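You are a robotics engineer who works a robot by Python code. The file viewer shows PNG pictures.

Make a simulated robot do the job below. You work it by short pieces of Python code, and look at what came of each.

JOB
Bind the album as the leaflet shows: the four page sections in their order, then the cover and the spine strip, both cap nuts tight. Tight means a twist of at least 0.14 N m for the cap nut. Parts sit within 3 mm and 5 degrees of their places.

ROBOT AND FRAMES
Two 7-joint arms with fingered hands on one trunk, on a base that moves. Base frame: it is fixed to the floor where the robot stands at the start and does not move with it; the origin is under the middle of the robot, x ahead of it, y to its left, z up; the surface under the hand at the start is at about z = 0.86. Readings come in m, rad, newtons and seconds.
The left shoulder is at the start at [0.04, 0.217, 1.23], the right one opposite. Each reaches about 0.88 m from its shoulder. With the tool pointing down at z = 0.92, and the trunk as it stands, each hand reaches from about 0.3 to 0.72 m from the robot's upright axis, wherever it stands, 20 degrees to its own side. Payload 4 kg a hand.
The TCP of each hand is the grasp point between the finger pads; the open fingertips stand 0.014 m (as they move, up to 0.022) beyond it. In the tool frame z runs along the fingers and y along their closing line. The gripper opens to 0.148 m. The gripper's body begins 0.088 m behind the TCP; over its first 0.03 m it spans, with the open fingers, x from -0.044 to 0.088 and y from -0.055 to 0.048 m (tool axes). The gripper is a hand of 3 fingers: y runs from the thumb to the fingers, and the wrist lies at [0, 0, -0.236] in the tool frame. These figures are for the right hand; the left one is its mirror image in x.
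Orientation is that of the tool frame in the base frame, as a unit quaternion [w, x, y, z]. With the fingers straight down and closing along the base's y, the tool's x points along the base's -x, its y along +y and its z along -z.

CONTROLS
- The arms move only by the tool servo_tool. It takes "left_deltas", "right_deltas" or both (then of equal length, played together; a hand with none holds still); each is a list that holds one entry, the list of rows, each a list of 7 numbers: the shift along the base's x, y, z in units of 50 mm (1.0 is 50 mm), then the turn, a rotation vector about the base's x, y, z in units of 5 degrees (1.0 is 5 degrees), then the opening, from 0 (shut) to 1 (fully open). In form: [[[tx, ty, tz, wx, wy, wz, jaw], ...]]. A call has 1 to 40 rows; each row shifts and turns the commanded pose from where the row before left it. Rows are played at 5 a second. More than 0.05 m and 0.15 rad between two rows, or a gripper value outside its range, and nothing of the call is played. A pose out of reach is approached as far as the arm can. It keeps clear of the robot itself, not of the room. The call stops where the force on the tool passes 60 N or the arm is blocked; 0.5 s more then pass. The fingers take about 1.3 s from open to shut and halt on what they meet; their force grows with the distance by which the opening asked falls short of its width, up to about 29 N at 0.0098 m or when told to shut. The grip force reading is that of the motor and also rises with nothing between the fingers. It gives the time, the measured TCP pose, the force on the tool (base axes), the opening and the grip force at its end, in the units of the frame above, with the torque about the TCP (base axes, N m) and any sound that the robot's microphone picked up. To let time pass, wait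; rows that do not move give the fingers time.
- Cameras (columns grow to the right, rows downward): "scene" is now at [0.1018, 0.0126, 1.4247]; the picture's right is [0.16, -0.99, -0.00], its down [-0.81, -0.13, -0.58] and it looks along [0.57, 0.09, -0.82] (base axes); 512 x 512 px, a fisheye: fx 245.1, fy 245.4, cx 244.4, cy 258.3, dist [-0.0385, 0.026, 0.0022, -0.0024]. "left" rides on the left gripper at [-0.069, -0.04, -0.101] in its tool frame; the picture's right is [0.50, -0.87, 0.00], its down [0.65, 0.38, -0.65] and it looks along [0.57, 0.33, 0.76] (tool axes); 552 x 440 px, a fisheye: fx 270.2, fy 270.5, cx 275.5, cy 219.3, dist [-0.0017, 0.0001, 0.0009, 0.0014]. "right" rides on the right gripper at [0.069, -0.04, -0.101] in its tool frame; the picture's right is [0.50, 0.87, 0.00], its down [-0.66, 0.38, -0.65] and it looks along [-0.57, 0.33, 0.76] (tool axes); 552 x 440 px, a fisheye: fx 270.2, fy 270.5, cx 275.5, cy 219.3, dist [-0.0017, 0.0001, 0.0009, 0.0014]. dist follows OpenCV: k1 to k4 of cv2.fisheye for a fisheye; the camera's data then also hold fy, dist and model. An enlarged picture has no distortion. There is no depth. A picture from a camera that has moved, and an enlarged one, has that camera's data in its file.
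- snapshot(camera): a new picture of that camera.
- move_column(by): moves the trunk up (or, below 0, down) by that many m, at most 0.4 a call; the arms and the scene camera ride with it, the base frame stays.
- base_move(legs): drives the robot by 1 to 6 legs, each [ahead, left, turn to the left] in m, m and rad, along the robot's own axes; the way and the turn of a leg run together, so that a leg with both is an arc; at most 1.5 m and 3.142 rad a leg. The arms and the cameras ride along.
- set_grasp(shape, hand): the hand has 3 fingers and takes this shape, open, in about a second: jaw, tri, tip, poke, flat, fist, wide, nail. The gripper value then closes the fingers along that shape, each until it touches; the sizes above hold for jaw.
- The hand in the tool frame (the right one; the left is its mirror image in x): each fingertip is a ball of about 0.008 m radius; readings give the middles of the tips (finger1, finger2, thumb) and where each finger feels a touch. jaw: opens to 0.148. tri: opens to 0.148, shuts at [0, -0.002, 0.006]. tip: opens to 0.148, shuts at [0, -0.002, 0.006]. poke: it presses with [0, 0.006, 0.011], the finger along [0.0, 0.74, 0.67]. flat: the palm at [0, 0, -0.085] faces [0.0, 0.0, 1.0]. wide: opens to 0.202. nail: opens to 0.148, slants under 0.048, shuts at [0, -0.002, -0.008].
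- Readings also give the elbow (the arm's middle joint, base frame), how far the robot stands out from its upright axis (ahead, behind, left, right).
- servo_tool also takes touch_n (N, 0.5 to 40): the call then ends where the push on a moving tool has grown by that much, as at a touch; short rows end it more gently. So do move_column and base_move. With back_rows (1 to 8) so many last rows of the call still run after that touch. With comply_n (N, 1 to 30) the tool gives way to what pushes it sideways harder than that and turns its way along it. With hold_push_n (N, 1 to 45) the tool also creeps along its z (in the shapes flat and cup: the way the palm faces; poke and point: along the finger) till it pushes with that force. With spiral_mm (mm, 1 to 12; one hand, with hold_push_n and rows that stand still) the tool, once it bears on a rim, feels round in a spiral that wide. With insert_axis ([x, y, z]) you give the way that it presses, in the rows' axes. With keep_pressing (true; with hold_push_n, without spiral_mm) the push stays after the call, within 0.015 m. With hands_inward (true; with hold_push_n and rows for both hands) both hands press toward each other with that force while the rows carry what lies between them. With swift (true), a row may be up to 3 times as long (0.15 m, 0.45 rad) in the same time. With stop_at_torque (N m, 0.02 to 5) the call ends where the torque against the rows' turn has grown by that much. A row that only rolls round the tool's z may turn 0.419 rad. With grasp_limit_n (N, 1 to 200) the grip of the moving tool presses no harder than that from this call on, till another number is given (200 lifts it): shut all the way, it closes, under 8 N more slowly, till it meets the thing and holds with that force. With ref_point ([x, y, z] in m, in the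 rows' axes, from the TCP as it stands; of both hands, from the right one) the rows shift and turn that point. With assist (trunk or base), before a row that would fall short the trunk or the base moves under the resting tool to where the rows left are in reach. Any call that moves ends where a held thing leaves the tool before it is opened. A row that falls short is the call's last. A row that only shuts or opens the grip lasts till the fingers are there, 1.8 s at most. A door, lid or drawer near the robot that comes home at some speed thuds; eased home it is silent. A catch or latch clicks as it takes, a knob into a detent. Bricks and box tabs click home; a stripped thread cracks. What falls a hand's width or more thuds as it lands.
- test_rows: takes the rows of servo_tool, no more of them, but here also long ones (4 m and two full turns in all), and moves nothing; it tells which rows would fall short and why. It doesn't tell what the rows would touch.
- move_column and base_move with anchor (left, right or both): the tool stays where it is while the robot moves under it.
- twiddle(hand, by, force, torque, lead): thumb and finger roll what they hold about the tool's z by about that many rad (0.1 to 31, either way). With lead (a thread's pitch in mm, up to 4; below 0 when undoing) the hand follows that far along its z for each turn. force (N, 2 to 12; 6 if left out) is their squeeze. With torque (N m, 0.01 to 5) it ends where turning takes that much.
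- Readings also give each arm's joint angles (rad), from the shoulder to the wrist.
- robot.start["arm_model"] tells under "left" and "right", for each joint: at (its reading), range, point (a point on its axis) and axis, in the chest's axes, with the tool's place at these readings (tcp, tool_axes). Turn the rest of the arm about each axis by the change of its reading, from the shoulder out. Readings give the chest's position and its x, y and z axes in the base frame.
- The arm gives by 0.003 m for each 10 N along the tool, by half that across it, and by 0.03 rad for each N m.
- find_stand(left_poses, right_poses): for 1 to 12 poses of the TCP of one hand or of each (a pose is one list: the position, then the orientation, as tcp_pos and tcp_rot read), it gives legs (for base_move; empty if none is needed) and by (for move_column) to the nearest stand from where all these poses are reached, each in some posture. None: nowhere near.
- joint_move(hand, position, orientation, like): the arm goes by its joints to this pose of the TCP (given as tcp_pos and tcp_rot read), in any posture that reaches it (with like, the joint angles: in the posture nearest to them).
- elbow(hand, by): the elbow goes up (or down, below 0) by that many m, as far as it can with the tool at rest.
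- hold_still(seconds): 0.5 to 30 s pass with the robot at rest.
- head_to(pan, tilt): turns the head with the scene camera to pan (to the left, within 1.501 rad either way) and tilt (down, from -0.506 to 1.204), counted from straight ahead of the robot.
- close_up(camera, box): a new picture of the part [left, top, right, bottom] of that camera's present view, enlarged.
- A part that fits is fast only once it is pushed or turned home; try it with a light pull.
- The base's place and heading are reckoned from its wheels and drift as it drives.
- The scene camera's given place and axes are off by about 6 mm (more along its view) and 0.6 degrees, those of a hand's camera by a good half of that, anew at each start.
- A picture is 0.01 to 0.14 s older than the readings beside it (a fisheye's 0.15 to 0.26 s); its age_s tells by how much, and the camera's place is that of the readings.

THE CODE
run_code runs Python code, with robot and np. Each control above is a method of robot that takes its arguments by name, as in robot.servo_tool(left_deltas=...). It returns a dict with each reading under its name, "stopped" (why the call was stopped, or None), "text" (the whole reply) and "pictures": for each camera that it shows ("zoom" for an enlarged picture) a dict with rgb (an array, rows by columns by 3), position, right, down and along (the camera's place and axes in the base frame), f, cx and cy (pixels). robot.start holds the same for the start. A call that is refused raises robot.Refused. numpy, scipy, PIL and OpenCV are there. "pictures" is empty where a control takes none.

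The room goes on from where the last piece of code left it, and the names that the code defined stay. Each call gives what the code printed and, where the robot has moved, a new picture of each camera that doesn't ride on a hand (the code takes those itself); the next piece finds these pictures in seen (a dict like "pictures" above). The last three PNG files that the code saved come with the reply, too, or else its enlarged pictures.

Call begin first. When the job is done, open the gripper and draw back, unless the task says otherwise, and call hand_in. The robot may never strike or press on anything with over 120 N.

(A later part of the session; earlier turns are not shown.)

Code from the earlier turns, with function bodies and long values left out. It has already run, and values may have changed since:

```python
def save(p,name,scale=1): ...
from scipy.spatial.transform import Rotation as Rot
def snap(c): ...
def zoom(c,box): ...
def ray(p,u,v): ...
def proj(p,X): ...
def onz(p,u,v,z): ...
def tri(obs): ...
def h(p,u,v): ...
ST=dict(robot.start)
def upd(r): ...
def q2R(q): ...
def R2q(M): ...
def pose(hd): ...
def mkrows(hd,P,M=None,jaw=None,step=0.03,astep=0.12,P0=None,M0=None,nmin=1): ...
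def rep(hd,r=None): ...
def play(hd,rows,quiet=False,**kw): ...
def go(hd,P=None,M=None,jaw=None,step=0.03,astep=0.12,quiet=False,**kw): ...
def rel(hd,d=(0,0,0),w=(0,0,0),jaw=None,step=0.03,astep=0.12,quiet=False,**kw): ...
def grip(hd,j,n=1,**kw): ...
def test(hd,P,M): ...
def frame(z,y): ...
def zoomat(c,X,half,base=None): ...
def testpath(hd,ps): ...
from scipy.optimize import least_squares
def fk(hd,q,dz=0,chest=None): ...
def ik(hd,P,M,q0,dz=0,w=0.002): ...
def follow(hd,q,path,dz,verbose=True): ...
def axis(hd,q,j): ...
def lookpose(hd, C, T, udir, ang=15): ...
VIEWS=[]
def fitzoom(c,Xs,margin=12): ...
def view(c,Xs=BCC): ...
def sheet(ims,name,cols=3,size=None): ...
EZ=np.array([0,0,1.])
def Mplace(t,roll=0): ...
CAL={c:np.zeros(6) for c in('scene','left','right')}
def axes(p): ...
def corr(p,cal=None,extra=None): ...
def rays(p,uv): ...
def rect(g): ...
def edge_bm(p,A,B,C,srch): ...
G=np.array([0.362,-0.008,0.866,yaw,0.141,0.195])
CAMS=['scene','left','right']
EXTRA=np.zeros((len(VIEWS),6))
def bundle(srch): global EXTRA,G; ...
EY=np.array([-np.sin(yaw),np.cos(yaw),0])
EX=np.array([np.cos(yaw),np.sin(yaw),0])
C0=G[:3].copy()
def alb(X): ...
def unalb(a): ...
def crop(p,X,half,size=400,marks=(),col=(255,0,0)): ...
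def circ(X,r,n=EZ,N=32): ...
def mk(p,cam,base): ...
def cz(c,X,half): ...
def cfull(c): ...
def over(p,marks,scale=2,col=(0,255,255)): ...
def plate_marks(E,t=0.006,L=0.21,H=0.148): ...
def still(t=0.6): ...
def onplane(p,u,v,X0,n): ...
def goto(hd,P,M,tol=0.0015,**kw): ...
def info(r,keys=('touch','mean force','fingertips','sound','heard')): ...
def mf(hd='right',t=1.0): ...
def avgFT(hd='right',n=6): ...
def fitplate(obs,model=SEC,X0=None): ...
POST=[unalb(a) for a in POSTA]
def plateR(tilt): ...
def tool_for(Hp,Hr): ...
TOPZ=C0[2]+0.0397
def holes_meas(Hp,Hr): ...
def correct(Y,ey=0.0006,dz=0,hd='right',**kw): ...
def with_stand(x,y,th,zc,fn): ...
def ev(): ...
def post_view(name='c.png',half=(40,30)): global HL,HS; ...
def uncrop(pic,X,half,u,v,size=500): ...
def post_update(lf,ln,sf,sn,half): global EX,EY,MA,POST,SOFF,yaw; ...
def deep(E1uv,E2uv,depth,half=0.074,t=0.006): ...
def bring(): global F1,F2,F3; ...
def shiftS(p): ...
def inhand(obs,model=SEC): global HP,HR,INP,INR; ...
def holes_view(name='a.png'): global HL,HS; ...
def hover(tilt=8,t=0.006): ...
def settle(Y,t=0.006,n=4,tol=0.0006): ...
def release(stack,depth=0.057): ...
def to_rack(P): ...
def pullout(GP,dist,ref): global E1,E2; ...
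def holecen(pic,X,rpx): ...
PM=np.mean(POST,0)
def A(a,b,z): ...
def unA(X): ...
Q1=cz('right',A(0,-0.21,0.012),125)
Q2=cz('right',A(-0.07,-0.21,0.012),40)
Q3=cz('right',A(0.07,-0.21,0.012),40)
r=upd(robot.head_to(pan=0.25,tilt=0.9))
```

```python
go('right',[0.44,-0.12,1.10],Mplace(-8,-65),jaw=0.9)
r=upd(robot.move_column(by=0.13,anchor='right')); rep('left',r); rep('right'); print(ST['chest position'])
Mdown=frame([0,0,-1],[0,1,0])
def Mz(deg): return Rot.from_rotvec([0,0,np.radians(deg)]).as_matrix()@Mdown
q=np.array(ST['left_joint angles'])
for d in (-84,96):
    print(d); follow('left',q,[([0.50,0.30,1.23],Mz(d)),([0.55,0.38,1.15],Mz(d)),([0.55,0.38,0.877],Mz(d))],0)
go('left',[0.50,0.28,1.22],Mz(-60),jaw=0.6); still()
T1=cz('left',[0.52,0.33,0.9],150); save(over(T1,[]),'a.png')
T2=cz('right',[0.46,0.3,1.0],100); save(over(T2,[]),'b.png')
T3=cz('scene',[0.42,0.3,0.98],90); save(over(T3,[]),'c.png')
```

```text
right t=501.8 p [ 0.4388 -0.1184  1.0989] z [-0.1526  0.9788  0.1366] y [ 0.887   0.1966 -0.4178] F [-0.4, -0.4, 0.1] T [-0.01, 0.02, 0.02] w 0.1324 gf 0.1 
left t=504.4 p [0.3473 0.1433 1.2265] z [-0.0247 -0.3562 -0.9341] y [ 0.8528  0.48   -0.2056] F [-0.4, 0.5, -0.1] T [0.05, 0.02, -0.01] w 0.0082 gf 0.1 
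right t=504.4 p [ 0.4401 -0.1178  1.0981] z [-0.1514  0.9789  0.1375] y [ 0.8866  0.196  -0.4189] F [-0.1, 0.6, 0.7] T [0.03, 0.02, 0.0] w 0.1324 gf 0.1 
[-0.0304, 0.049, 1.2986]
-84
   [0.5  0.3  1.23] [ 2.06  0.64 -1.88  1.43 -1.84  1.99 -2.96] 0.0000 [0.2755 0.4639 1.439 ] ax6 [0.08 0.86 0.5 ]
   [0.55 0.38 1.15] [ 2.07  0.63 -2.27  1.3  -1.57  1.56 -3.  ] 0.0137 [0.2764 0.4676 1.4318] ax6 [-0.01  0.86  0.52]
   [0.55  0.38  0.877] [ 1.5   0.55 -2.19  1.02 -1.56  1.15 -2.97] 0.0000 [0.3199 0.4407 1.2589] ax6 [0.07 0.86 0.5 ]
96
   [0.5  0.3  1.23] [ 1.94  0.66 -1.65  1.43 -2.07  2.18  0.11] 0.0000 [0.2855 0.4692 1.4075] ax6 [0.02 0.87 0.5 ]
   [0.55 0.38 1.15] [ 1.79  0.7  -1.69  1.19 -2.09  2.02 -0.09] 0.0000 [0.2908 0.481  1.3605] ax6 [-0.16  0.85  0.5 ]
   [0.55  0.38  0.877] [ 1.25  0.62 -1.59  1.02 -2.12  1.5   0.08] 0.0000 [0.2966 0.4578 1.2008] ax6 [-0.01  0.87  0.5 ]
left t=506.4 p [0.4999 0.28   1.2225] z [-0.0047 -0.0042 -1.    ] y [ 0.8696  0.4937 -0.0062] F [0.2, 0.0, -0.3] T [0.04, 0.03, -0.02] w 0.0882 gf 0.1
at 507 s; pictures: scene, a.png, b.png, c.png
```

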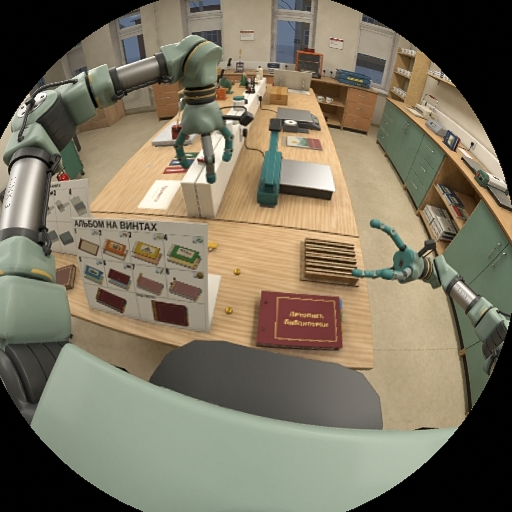

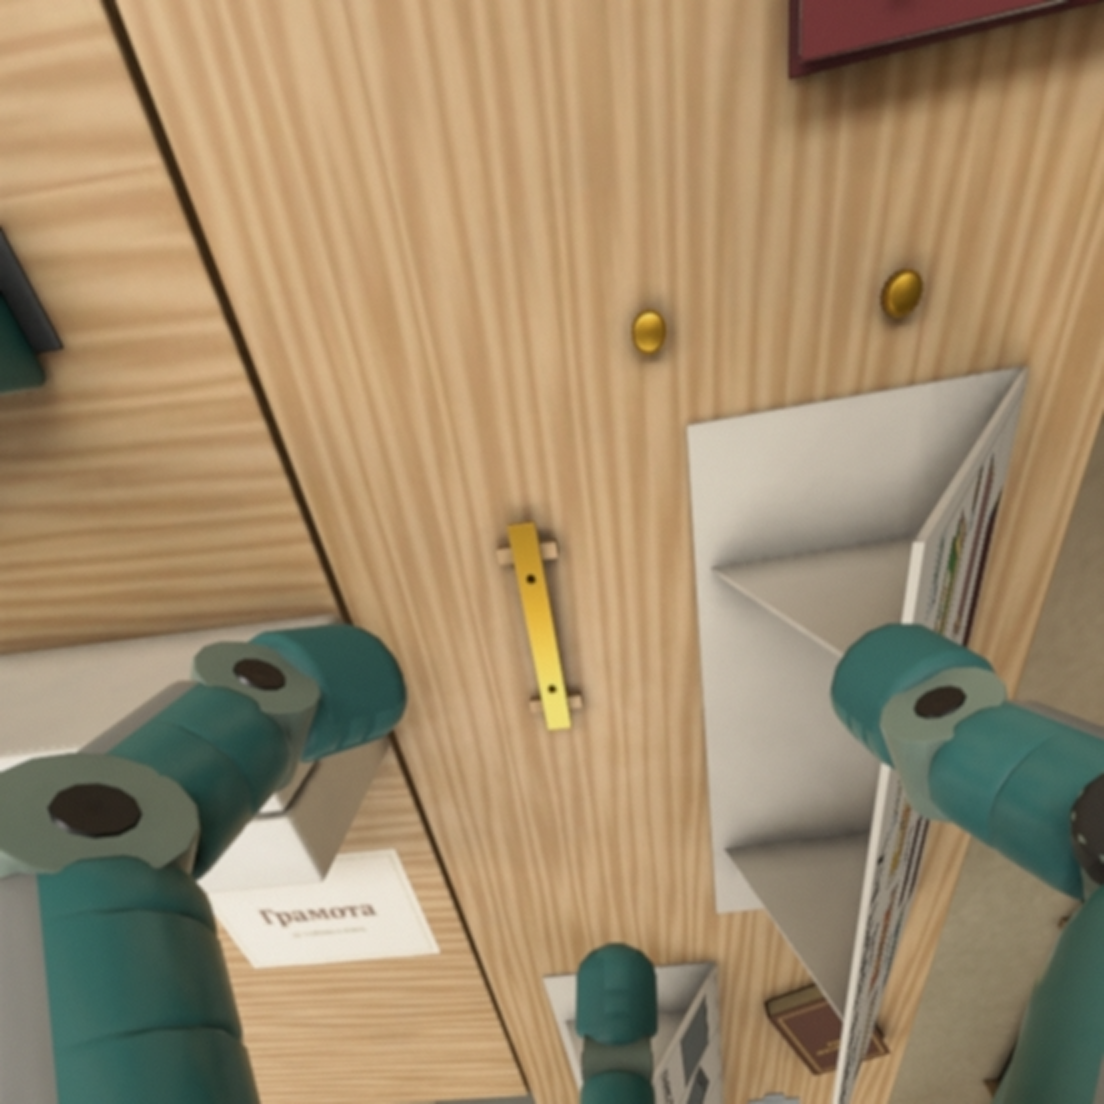

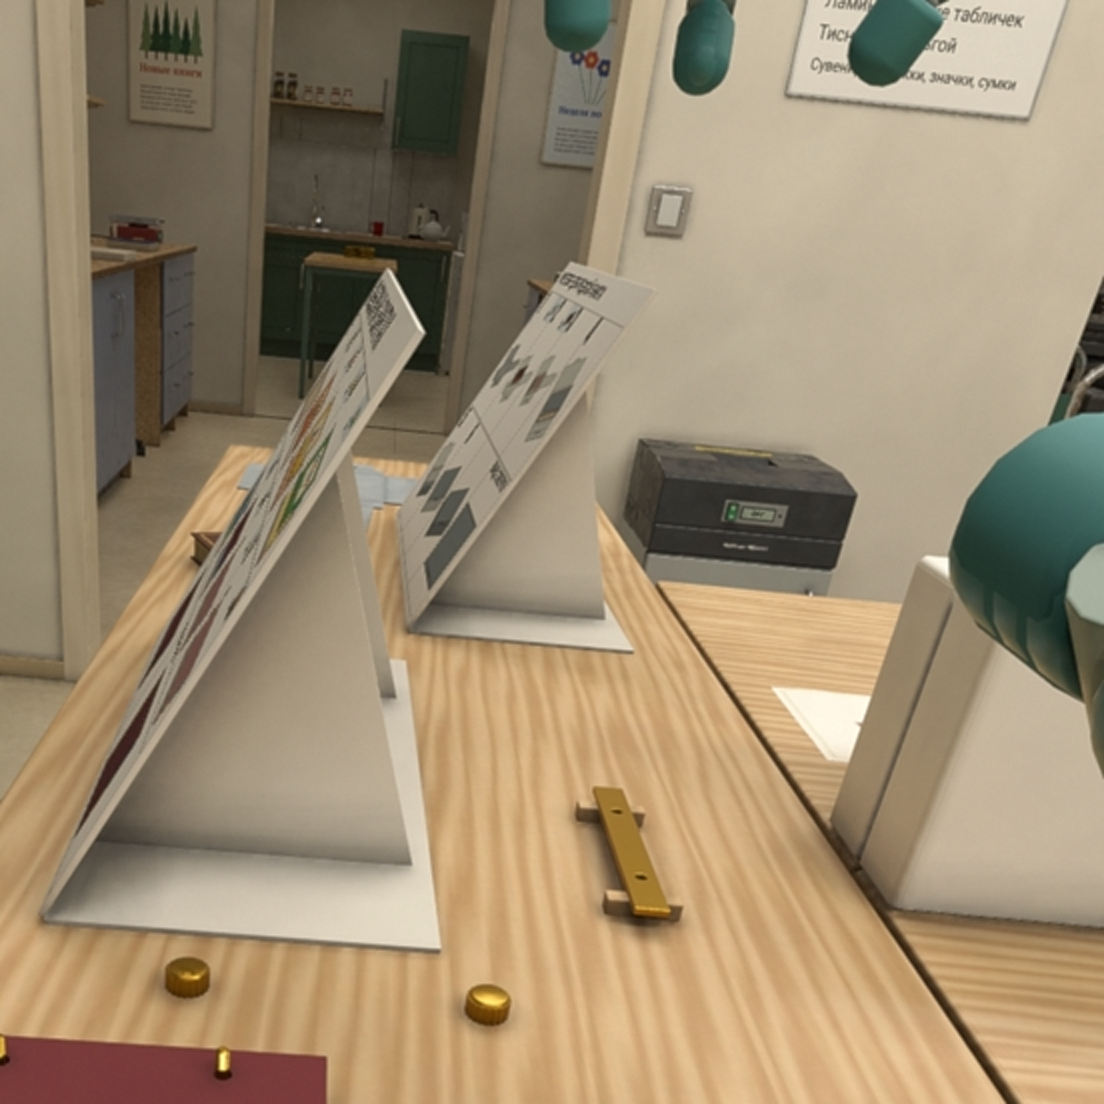

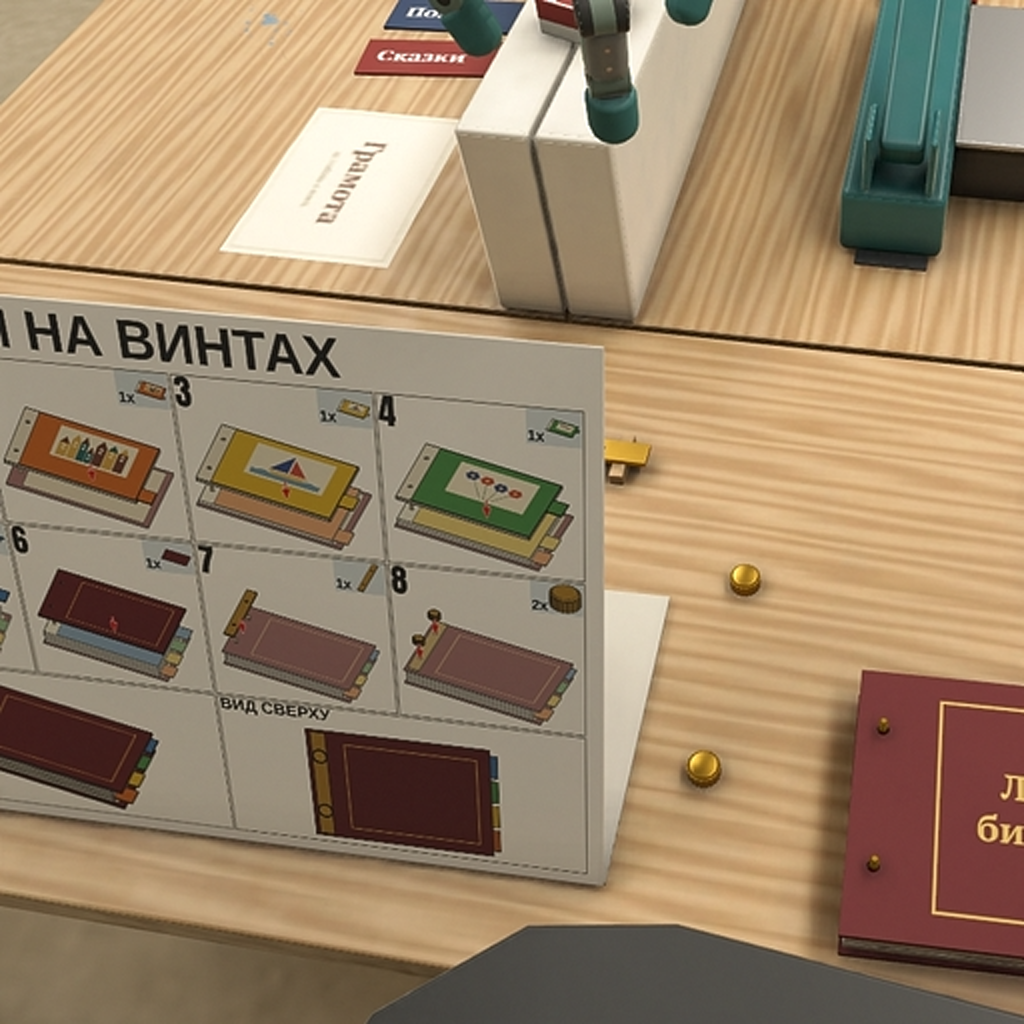

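```python
O3={'sh1':[h(T1,531,579),h(T2,641,877)],'sh2':[h(T1,552,689),h(T2,617,812)],
's1':[h(T1,508,526),h(T2,670,908),h(T3,650,441)],'s2':[h(T1,535,523),h(T2,634,909),h(T3,647,462)],'s3':[h(T1,548,730),h(T2,621,787)],'s4':[h(T1,571,728),h(T2,593,786)],
'lf_TR':[h(T1,919,541),h(T2,424,333),h(T3,603,346)],'lf_BR':[h(T1,1028,368),h(T2,41,918),h(T3,605,884)],'lf_back':[h(T1,687,425),h(T2,440,947),h(T3,669,597)],
'nutF':[h(T1,649,330),h(T2,488,995),h(T3,744,574)],'nutN':[h(T1,905,293),h(T2,188,967),h(T3,704,763)],'duct':[h(T1,335,620),h(T2,895,908),h(T3,637,320)],'postF':[h(T2,223,1050),h(T3,883,720)]}
W={}
for k_,o in O3.items():
    X,e=tri(o); W[k_]=X; print(k_,X,np.array(e))
W['lf_TL']=onz(*h(T2,388,268),W['lf_TR'][2]); print(W['lf_TL'],onz(*h(T3,0,295),W['lf_TR'][2]))
LD=onz(*h(T3,0,295),W['lf_TR'][2])-W['lf_TR']; LD/=np.linalg.norm(LD); W['lf_TL']=W['lf_TR']+0.42*LD
def segd(a,b,c,d):
    t=np.linspace(0,1,60)[:,None]; return np.linalg.norm((a+(b-a)*t)[:,None]-(c+(d-c)*t)[None],axis=2).min()
def leafclear(hd,q,dz=0):
    P,M,pts=fk(hd,q,dz); ed=[(W['lf_TR'],W['lf_TL']),(W['lf_TR'],W['lf_BR'])]
    return [round(min(segd(a,b,*e) for e in ed),3) for a,b in((pts[1],pts[3]),(pts[3],pts[5]),(pts[5],P))]
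SC=(W['sh1']+W['sh2'])/2; sd=W['sh2']-W['sh1']; print(SC,np.linalg.norm(sd),np.degrees(np.arctan2(-sd[0],sd[1])))
for d in (-84,96):
  for q0 in ([1.25,0.62,-1.59,1.02,-2.12,1.5,0.08],[1.6,0.3,-2.5,1.0,-1.3,1.0,0.08]):
    q0=np.array(q0); q0[6]=q0[6] if d>0 else -2.9
    q,e=ik('left',SC+[0,0,0.004],Mz(d),q0,w=0.002); print(d,np.round(q,2),'%.4f'%e,fk('left',q)[2][3],leafclear('left',q))
```

```text
sh1 [0.5548 0.3443 0.872 ] [0.0009 0.0009]
sh2 [0.5462 0.4247 0.8713] [0.0009 0.0009]
s1 [0.5671 0.3116 0.8748] [0.0019 0.0013 0.0021]
s2 [0.5498 0.3093 0.8726] [0.0016 0.0012 0.0017]
s3 [0.5508 0.4588 0.8729] [0.0002 0.0002]
s4 [0.5334 0.458  0.8714] [0.0008 0.0008]
lf_TR [0.4147 0.2551 1.1244] [0.0017 0.0015 0.0013]
lf_BR [0.2649 0.2338 0.8627] [0.0022 0.0017 0.0011]
lf_back [0.455  0.2605 0.8621] [0.0011 0.0006 0.001 ]
nutF [0.4795 0.2161 0.869 ] [0.0015 0.001  0.0021]
nutN [0.3454 0.2014 0.8693] [0.0014 0.0011 0.0012]
duct [0.6984 0.373  0.8607] [0.002  0.0004 0.0018]
postF [0.3836 0.106  0.9003] [0.0007 0.0007]
[0.3559 0.6678 1.1244] [0.3742 0.5446 1.1244]
[0.5505 0.3845 0.8717] 0.08088126631288288 6.090203536728239
-84 [ 1.37  0.61 -1.87  1.03 -1.87  1.33 -3.  ] 0.0002 [0.3071 0.4571 1.2277] [np.float64(0.13), np.float64(0.057), np.float64(0.153)]
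-84 [ 1.58  0.49 -2.44  1.03 -1.28  1.01 -3.  ] 0.0000 [0.3312 0.4268 1.279 ] [np.float64(0.166), np.float64(0.085), np.float64(0.153)]
96 [ 1.25  0.63 -1.59  1.03 -2.12  1.5   0.08] 0.0000 [0.2967 0.4609 1.1996] [np.float64(0.116), np.float64(0.04), np.float64(0.153)]
96 [ 1.59  0.48 -2.48  1.03 -1.23  0.99  0.13] 0.0000 [0.333  0.4233 1.2824] [np.float64(0.168), np.float64(0.086), np.float64(0.153)]
at 507 s; pictures: none, as the robot has not moved
```

```python
def lc(hd='left'):
    c=leafclear(hd,ST[hd+'_joint angles']); print('  clear upper/fore/hand',[float(x) for x in c],'elbow',ST[hd+'_elbow'],ST[hd+'_joint angles']); return c
go('right',[0.42,-0.14,1.12],Mplace(-8,-65),quiet=True)
r=upd(robot.base_move(legs=[[0,0,-0.27]],anchor='both')); print(r['stopped'],ST['robot x, y, heading'])
r=upd(robot.move_column(by=ST['trunk travel left (down, up)'][1]-0.003,anchor='both')); print(r['stopped'],ST['chest position'])
r=upd(robot.head_to(pan=0.5,tilt=0.9))
go('left',[0.52,0.33,1.2],Mz(20),jaw=0.35,quiet=True); go('left',[0.55,0.384,1.12],Mz(96.1)); lc()
r=upd(robot.elbow(hand='left',by=0.08)); print(r['text'].split('\n')[0:1],r['stopped']); lc()
```

```text
None [-0.0323, 0.0493, -0.254]
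None [-0.0291, 0.0496, 1.329]
left t=519.7 p [0.5495 0.3866 1.1191] z [-0.003   0.0027 -1.    ] y [-0.9947 -0.1031  0.0027] F [-0.3, 1.1, -0.6] T [-0.02, -0.03, -0.02] w 0.0514 gf 0.1 
  clear upper/fore/hand [0.238, 0.229, 0.147] elbow [0.2982, 0.5236, 1.3518] [1.691, 1.182, -1.662, 1.552, -2.162, 1.944, 0.096]
['time_s: 521.4'] None
  clear upper/fore/hand [0.315, 0.268, 0.147] elbow [0.3002, 0.5046, 1.4344] [2.224, 1.052, -2.478, 1.553, -1.689, 1.511, 0.227]
at 521 s; pictures: scene
```

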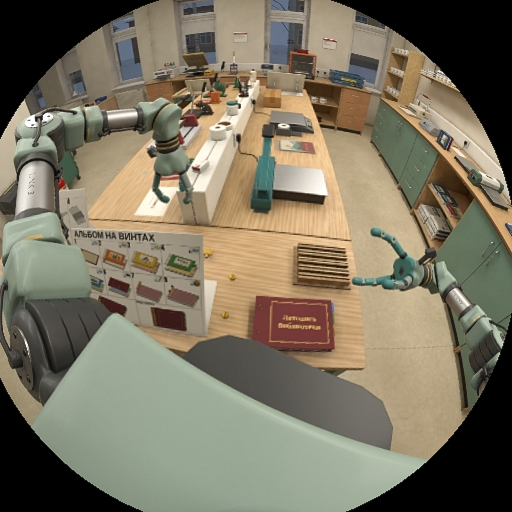

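```python
for z in (1.07,1.02,0.98,0.95):
    go('left',[SC[0],SC[1],z],Mz(96.1),quiet=True,step=0.02); c=lc()
    if min(c)<0.1: break
still()
U1=cz('left',SC,105); save(over(U1,[W['sh1'],W['sh2']]),'a.png')
U2=cz('right',[0.47,0.36,1.05],105); save(over(U2,[]),'b.png')
U3=cz('right',SC,30); save(over(U3,[W['sh1'],W['sh2']]),'c.png')
```

```text
clear upper/fore/hand [0.272, 0.223, 0.148] elbow [0.3052, 0.5077, 1.3874] [1.993, 1.108, -2.276, 1.552, -1.803, 1.485, 0.281]
  clear upper/fore/hand [0.245, 0.186, 0.149] elbow [0.3176, 0.5102, 1.3595] [1.833, 1.101, -2.21, 1.52, -1.817, 1.384, 0.325]
  clear upper/fore/hand [0.225, 0.157, 0.148] elbow [0.3228, 0.5004, 1.3446] [1.723, 1.086, -2.192, 1.484, -1.803, 1.288, 0.339]
  clear upper/fore/hand [0.211, 0.138, 0.147] elbow [0.3293, 0.4956, 1.3264] [1.642, 1.065, -2.175, 1.454, -1.798, 1.213, 0.379]
at 526 s; pictures: scene, a.png, b.png, c.png
```

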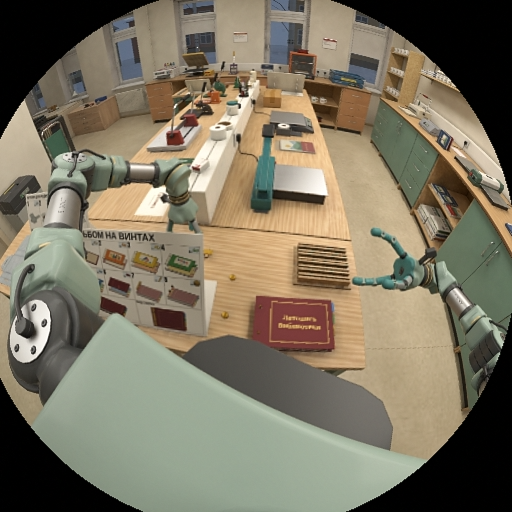

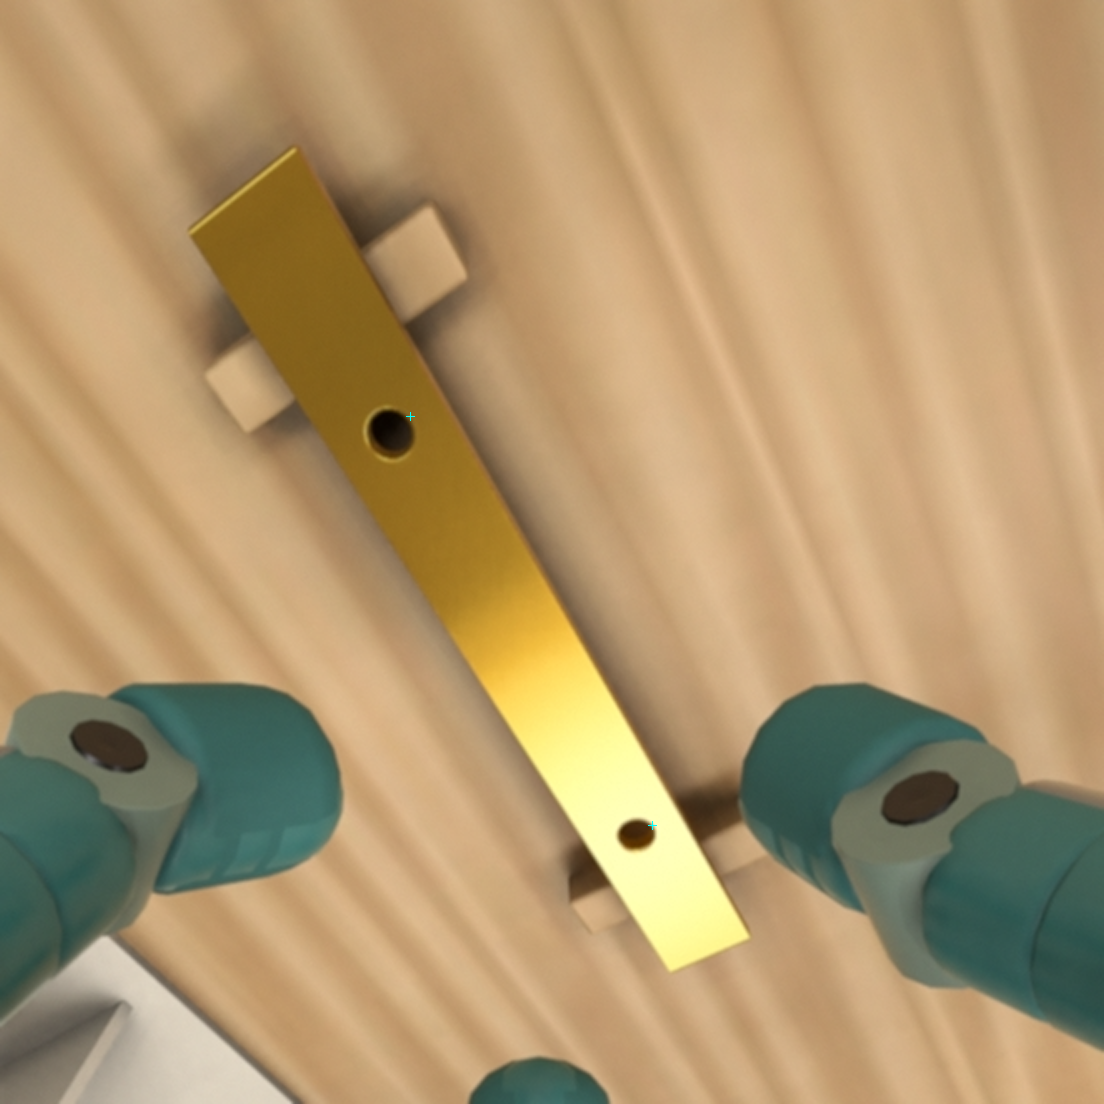

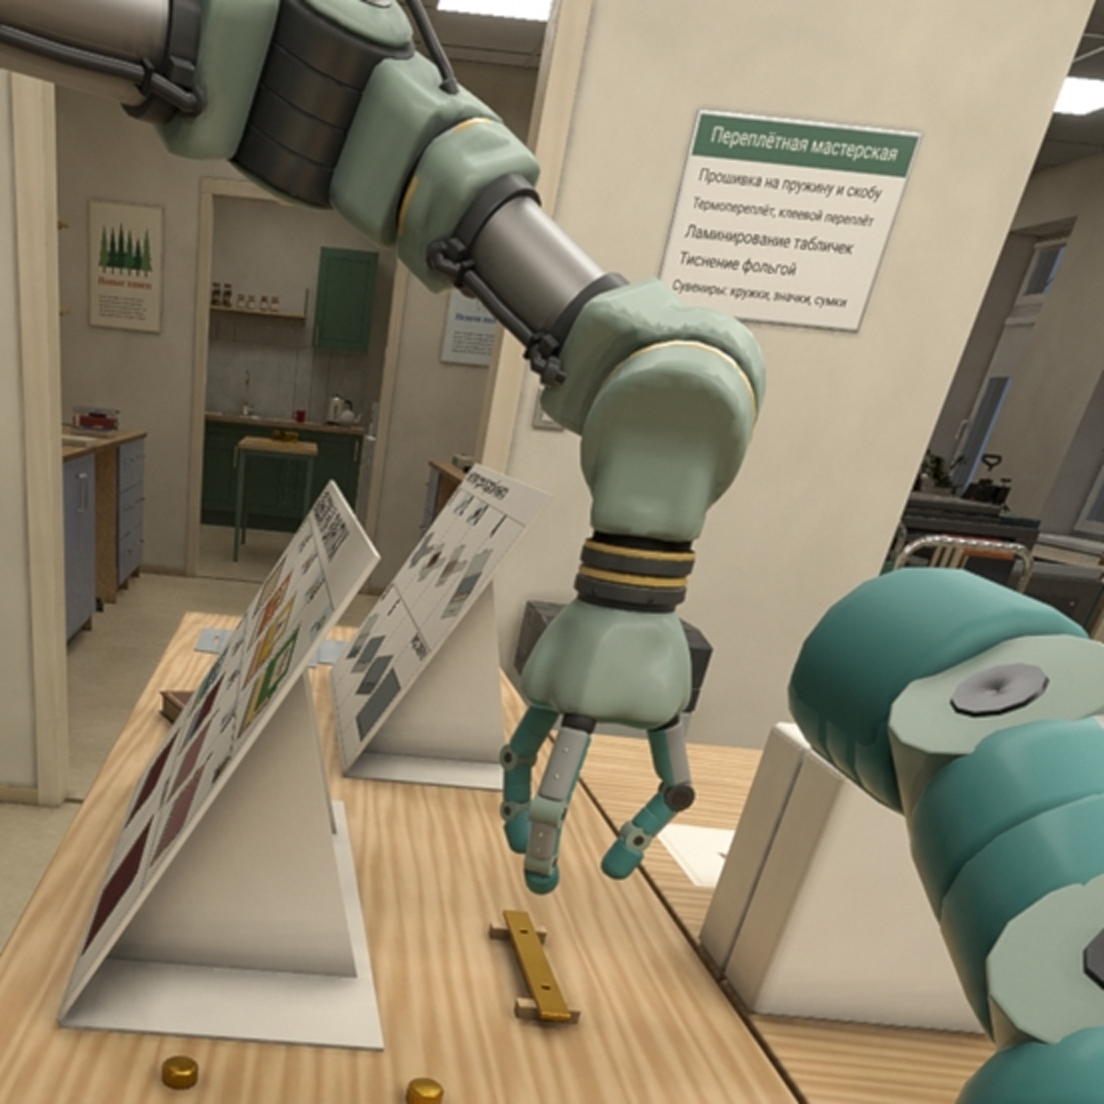

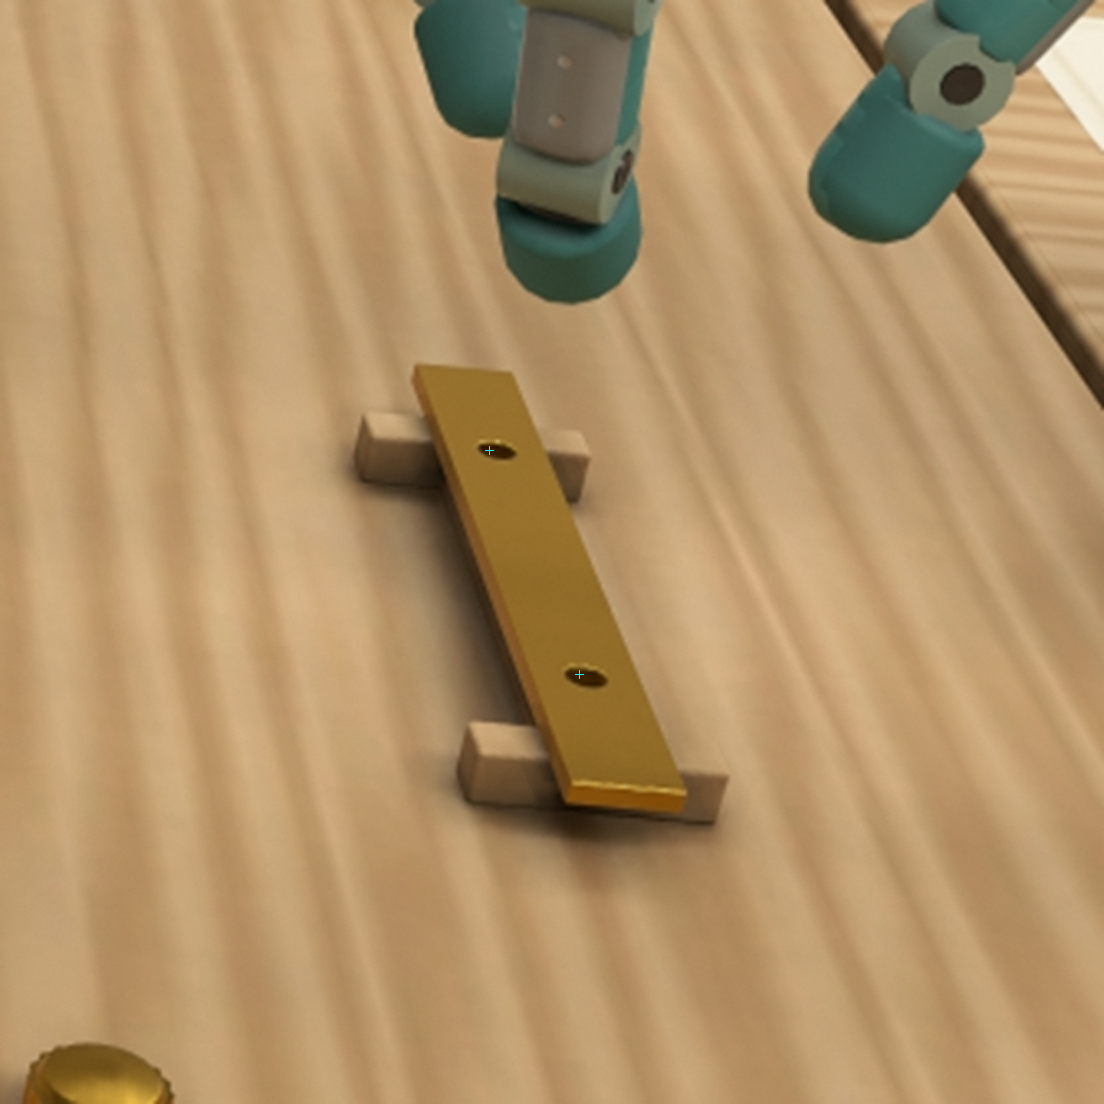

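```python
def rawz(c,X,half):
    b=snap(c); bb=dict(b); bb['cam']=c; bb['base']={k:v for k,v in b.items() if k!='rgb'}
    z=dict(zoomat(c,X,half,corr(bb))); z['cam']=c; z['base']=bb['base']; return z
RV=[]
for d,z in ((96,0.95),(185,0.96),(96,1.0),(10,0.96),(-60,0.97),(40,0.95)):
    go('left',[SC[0],SC[1],z],Mz(d),quiet=True); still(); c=lc(); RV.append(rawz('left',SC,75))
    if min(c)<0.1: break
sheet([over(corr(v),[W['sh1'],W['sh2']],1) for v in RV],'a.png')
```

```text
clear upper/fore/hand [0.209, 0.137, 0.147] elbow [0.3308, 0.4955, 1.3252] [1.634, 1.063, -2.171, 1.447, -1.796, 1.206, 0.377]
  clear upper/fore/hand [0.205, 0.141, 0.149] elbow [0.3261, 0.5025, 1.3228] [1.574, 1.087, -2.042, 1.445, -1.866, 1.306, 1.881]
  clear upper/fore/hand [0.234, 0.172, 0.149] elbow [0.3204, 0.5085, 1.3474] [1.737, 1.101, -2.145, 1.496, -1.838, 1.356, 0.33]
  clear upper/fore/hand [0.218, 0.145, 0.148] elbow [0.3297, 0.4972, 1.3338] [1.66, 1.068, -2.182, 1.456, -1.796, 1.225, -1.138]
  clear upper/fore/hand [0.219, 0.15, 0.148] elbow [0.3265, 0.4973, 1.3387] [1.698, 1.075, -2.19, 1.473, -1.798, 1.265, -2.365]
  clear upper/fore/hand [0.202, 0.135, 0.148] elbow [0.3278, 0.4991, 1.3192] [1.539, 1.082, -2.026, 1.435, -1.874, 1.281, -0.635]
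at 546 s; pictures: scene, a.png
```

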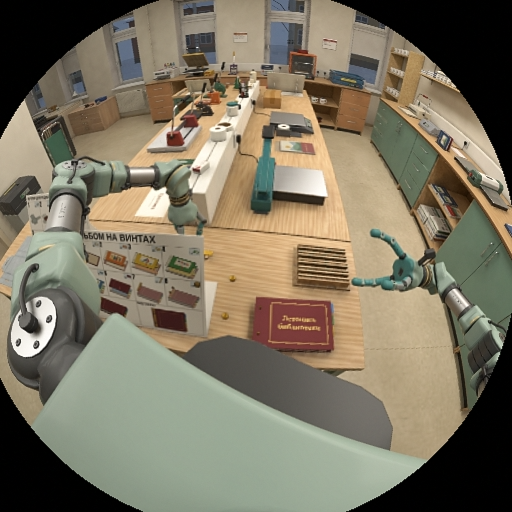

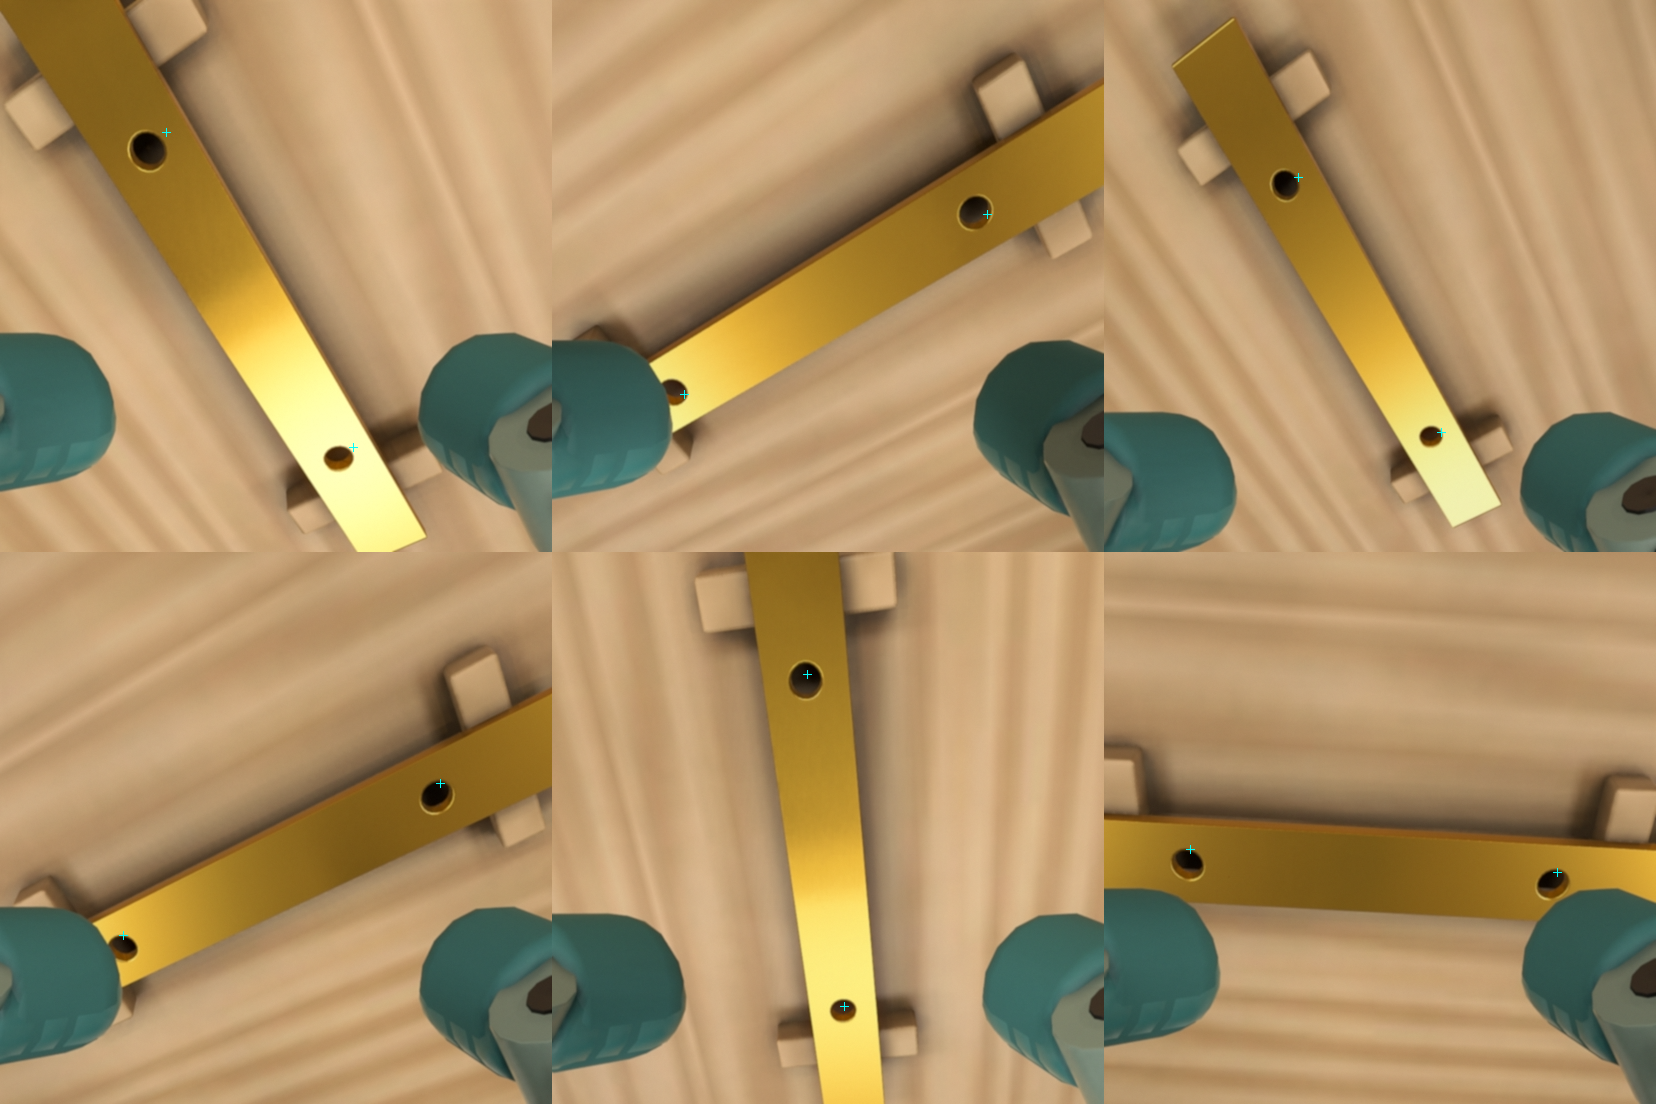

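```python
px=[[(148,150),(338.5,458)],[(423,212),(122,392)],[(181,185),(327,436)],[(437,245),(123,395)],[(254,128),(291,458)],[(84,312),(448,332)]]
PO=[]
for i,(v,l) in enumerate(zip(RV,px)):
    pr=[proj(corr(v),W['sh1']),proj(corr(v),W['sh2'])]
    for uv in l: PO.append((i,int(np.argmin([np.linalg.norm(p_-uv) for p_ in pr])),uv))
obsE=[]
for i,v in enumerate(VIEWS):
    p=corr(v,extra=EXTRA[i]); Cs=rect(G)
    for k in range(4):
        e=edge_bm(p,Cs[k],Cs[(k+1)%4],np.mean(Cs,0),8)
        if len(e)>=5: obsE.append((i,k,e[::3]))
def holesW(s): d=np.array([-np.sin(s[3]),np.cos(s[3]),0])*0.04; return [s[:3]-d,s[:3]+d]
nV=len(VIEWS)
def f(x):
    g=x[:6]; cal={c:x[6+6*j:12+6*j] for j,c in enumerate(CAMS)}; s=x[24:28]; ex=x[28:].reshape(-1,6); Cs=rect(g); res=[]
    ps=[corr(v,cal,ex[i]) for i,v in enumerate(VIEWS+RV)]; Hs=holesW(s)
    for i,k,uv in PO: res.append((proj(ps[nV+i],Hs[k])-uv)/0.7)
    for i,k,e in obsE:
        p=ps[i]; n=np.cross(Cs[k]-p['position'],Cs[(k+1)%4]-p['position']); n/=np.linalg.norm(n); res.append(rays(p,e)@n/0.0008)
    for c in CAMS: res.append(cal[c]/np.array([.005]*3+[.008]*3))
    res.append((ex/np.array([.0006]*3+[.0008]*3)).ravel())
    return np.concatenate(res)
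x0=np.r_[G,np.concatenate([CAL[c] for c in CAMS]),SC,np.radians(6.1),EXTRA.ravel(),np.zeros(6*len(RV))]
s=least_squares(f,x0,x_scale=0.001,max_nfev=20)
print(s.x[:6]); print(s.x[6:24].reshape(3,6)*1e3); print(s.x[24:28],np.degrees(s.x[27])); print(s.x[28:].reshape(-1,6)*1e3); print(s.fun[:24]*0.7)
```

```text
[ 0.3606 -0.0073  0.8635  0.1576  0.1448  0.197 ]
[[-4.0073  1.4198  3.8772 -4.731  -8.6487 -0.025 ]
 [-0.7241 -0.7242  1.5593  3.04   -6.595   1.6179]
 [ 0.3824 -0.2961  0.0802  0.1289 -2.6006  1.5884]]
[0.5486 0.3841 0.8734 0.1085] 6.2142018111852515
[[-0.0303  0.042   0.1109 -0.0471 -0.0613  0.0058]
 [-0.932   0.0268  1.0274 -0.4273 -0.5977 -0.2331]
 [ 0.1273  0.2893 -1.0025  0.3417  0.3176 -0.0454]
 [-0.2456 -0.4223 -0.6095  0.4884 -0.2114 -0.0122]
 [ 0.1658  0.1546  0.9786 -0.4669 -0.0397  0.3645]
 [-0.1627 -0.1292 -0.1693  0.1457  0.0122 -0.2965]
 [ 0.0871  0.0397  0.4985 -0.1691  0.1728  0.047 ]
 [-0.1234  0.2488 -0.5251  0.0779 -0.1014  0.0652]
 [ 0.0598 -0.2896  0.1359 -0.0397 -0.2992 -0.4726]
 [-0.6763 -1.1853 -0.3101  0.5928 -0.445  -0.5088]
 [-0.0725  0.0095 -0.1874  0.5855  0.0444  0.4012]
 [ 0.087   0.9341  0.5795 -0.3847  0.1881  0.5128]
 [ 0.6075  0.527  -0.2167 -0.7526  0.4856  0.0834]
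 [-0.0274 -0.0215 -0.055  -0.0002 -0.0252 -0.006 ]
 [ 0.452  -0.6405 -0.0993  0.244   0.179  -0.0187]
 [ 0.1183  0.1869 -0.0785 -0.015  -0.0626  0.2303]
 [ 0.3238  0.2562  0.3919 -0.1578  0.0429  0.1464]
 [-0.0874 -0.1208 -0.1053  0.0134  0.0482 -0.2184]
 [ 0.7671 -0.0649 -0.4295  0.0248  0.3608 -0.0067]
 [-0.5008  0.165   0.145  -0.0694 -0.1866 -0.0061]]
[-0.0229  0.0324  0.1774 -0.2524  0.3429  0.39   -0.3573 -0.389   0.4679
  0.1141 -0.4355 -0.0316 -0.1635 -0.4422  0.1557  0.4601 -0.1841 -0.2664
  0.5193  0.3212 -0.0052 -0.059  -0.145   0.1098]
at 546 s; pictures: none, as the robot has not moved
```

```python
for j,c in enumerate(CAMS): CAL[c]=s.x[6+6*j:12+6*j].copy()
SC=s.x[24:27].copy(); sy=np.degrees(s.x[27]); Ms=Mz(90+sy)
GS=SC+0.0062*Ms[:,1]
go('left',[GS[0],GS[1],0.93],Ms,jaw=0.29,quiet=True); lc()
r=upd(robot.elbow(hand='left',by=0.04)); lc()
goto('left',np.array([GS[0],GS[1],0.90]),Ms); c=lc()
if min(c)>0.09:
    r=rel('left',-0.03*EZ,step=0.002,touch_n=2.0); c=lc(); mf('left'); ZT=pose('left')[0][2]
    rel('left',0.003*EZ); still(); mf('left')
save(over(cz('left',SC,110),[]),'a.png'); save(over(cz('right',SC+0.01*EZ,30),[]),'c.png'); save(over(cz('right',[0.47,0.36,1.05],105),[]),'b.png')
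```

```text
clear upper/fore/hand [0.184, 0.113, 0.139] elbow [0.322, 0.5018, 1.3003] [1.419, 1.093, -1.918, 1.445, -1.937, 1.271, 0.386]
  clear upper/fore/hand [0.22, 0.127, 0.138] elbow [0.34, 0.4848, 1.338] [1.681, 1.007, -2.368, 1.449, -1.669, 1.026, 0.449]
left t=551.8 p [0.5421 0.383  0.8997] z [-0.0038 -0.0073 -1.    ] y [-0.9933 -0.1157  0.0046] F [0.1, 0.3, 0.3] T [0.01, 0.02, -0.01] w 0.0438 gf 0.1 
  clear upper/fore/hand [0.194, 0.109, 0.141] elbow [0.3439, 0.4808, 1.3166] [1.585, 0.998, -2.3, 1.396, -1.674, 1.009, 0.433]
left t=555.3 p [0.5422 0.3827 0.8752] z [-0.0025 -0.0058 -1.    ] y [-0.9933 -0.1157  0.0032] F [-0.4, 0.4, 0.4] T [-0.01, 0.03, 0.0] w 0.044 gf 0.1 STOP:stopped in row 15 (left hand): the force on the tool changed by as much as was asked; the commanded pose now lies on the row's line, as far along as the tool got
  clear upper/fore/hand [0.171, 0.091, 0.142] elbow [0.3426, 0.4802, 1.2926] [1.48, 0.993, -2.208, 1.351, -1.709, 1.007, 0.424]
left meanF [0.08, 0.02, 0.05] T [0.0, 0.02, 0.01] tips [[-0.026, 0.0147, 0.0056], [0.0246, 0.0141, 0.0059], [0.0003, -0.0292, 0.0047]] touch None w 0.0439 gf 0.1
left t=556.8 p [0.5418 0.3824 0.877 ] z [-0.0025 -0.0058 -1.    ] y [-0.9933 -0.1157  0.0032] F [0.0, -0.2, 0.1] T [-0.02, 0.01, 0.03] w 0.0439 gf 0.1 
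left meanF [0.13, 0.06, 0.28] T [-0.03, -0.02, -0.02] tips [[-0.026, 0.0147, 0.0056], [0.0246, 0.0141, 0.0059], [0.0003, -0.0292, 0.0047]] touch None w 0.0439 gf 0.0
at 558 s; pictures: scene, a.png, c.png, b.png
```

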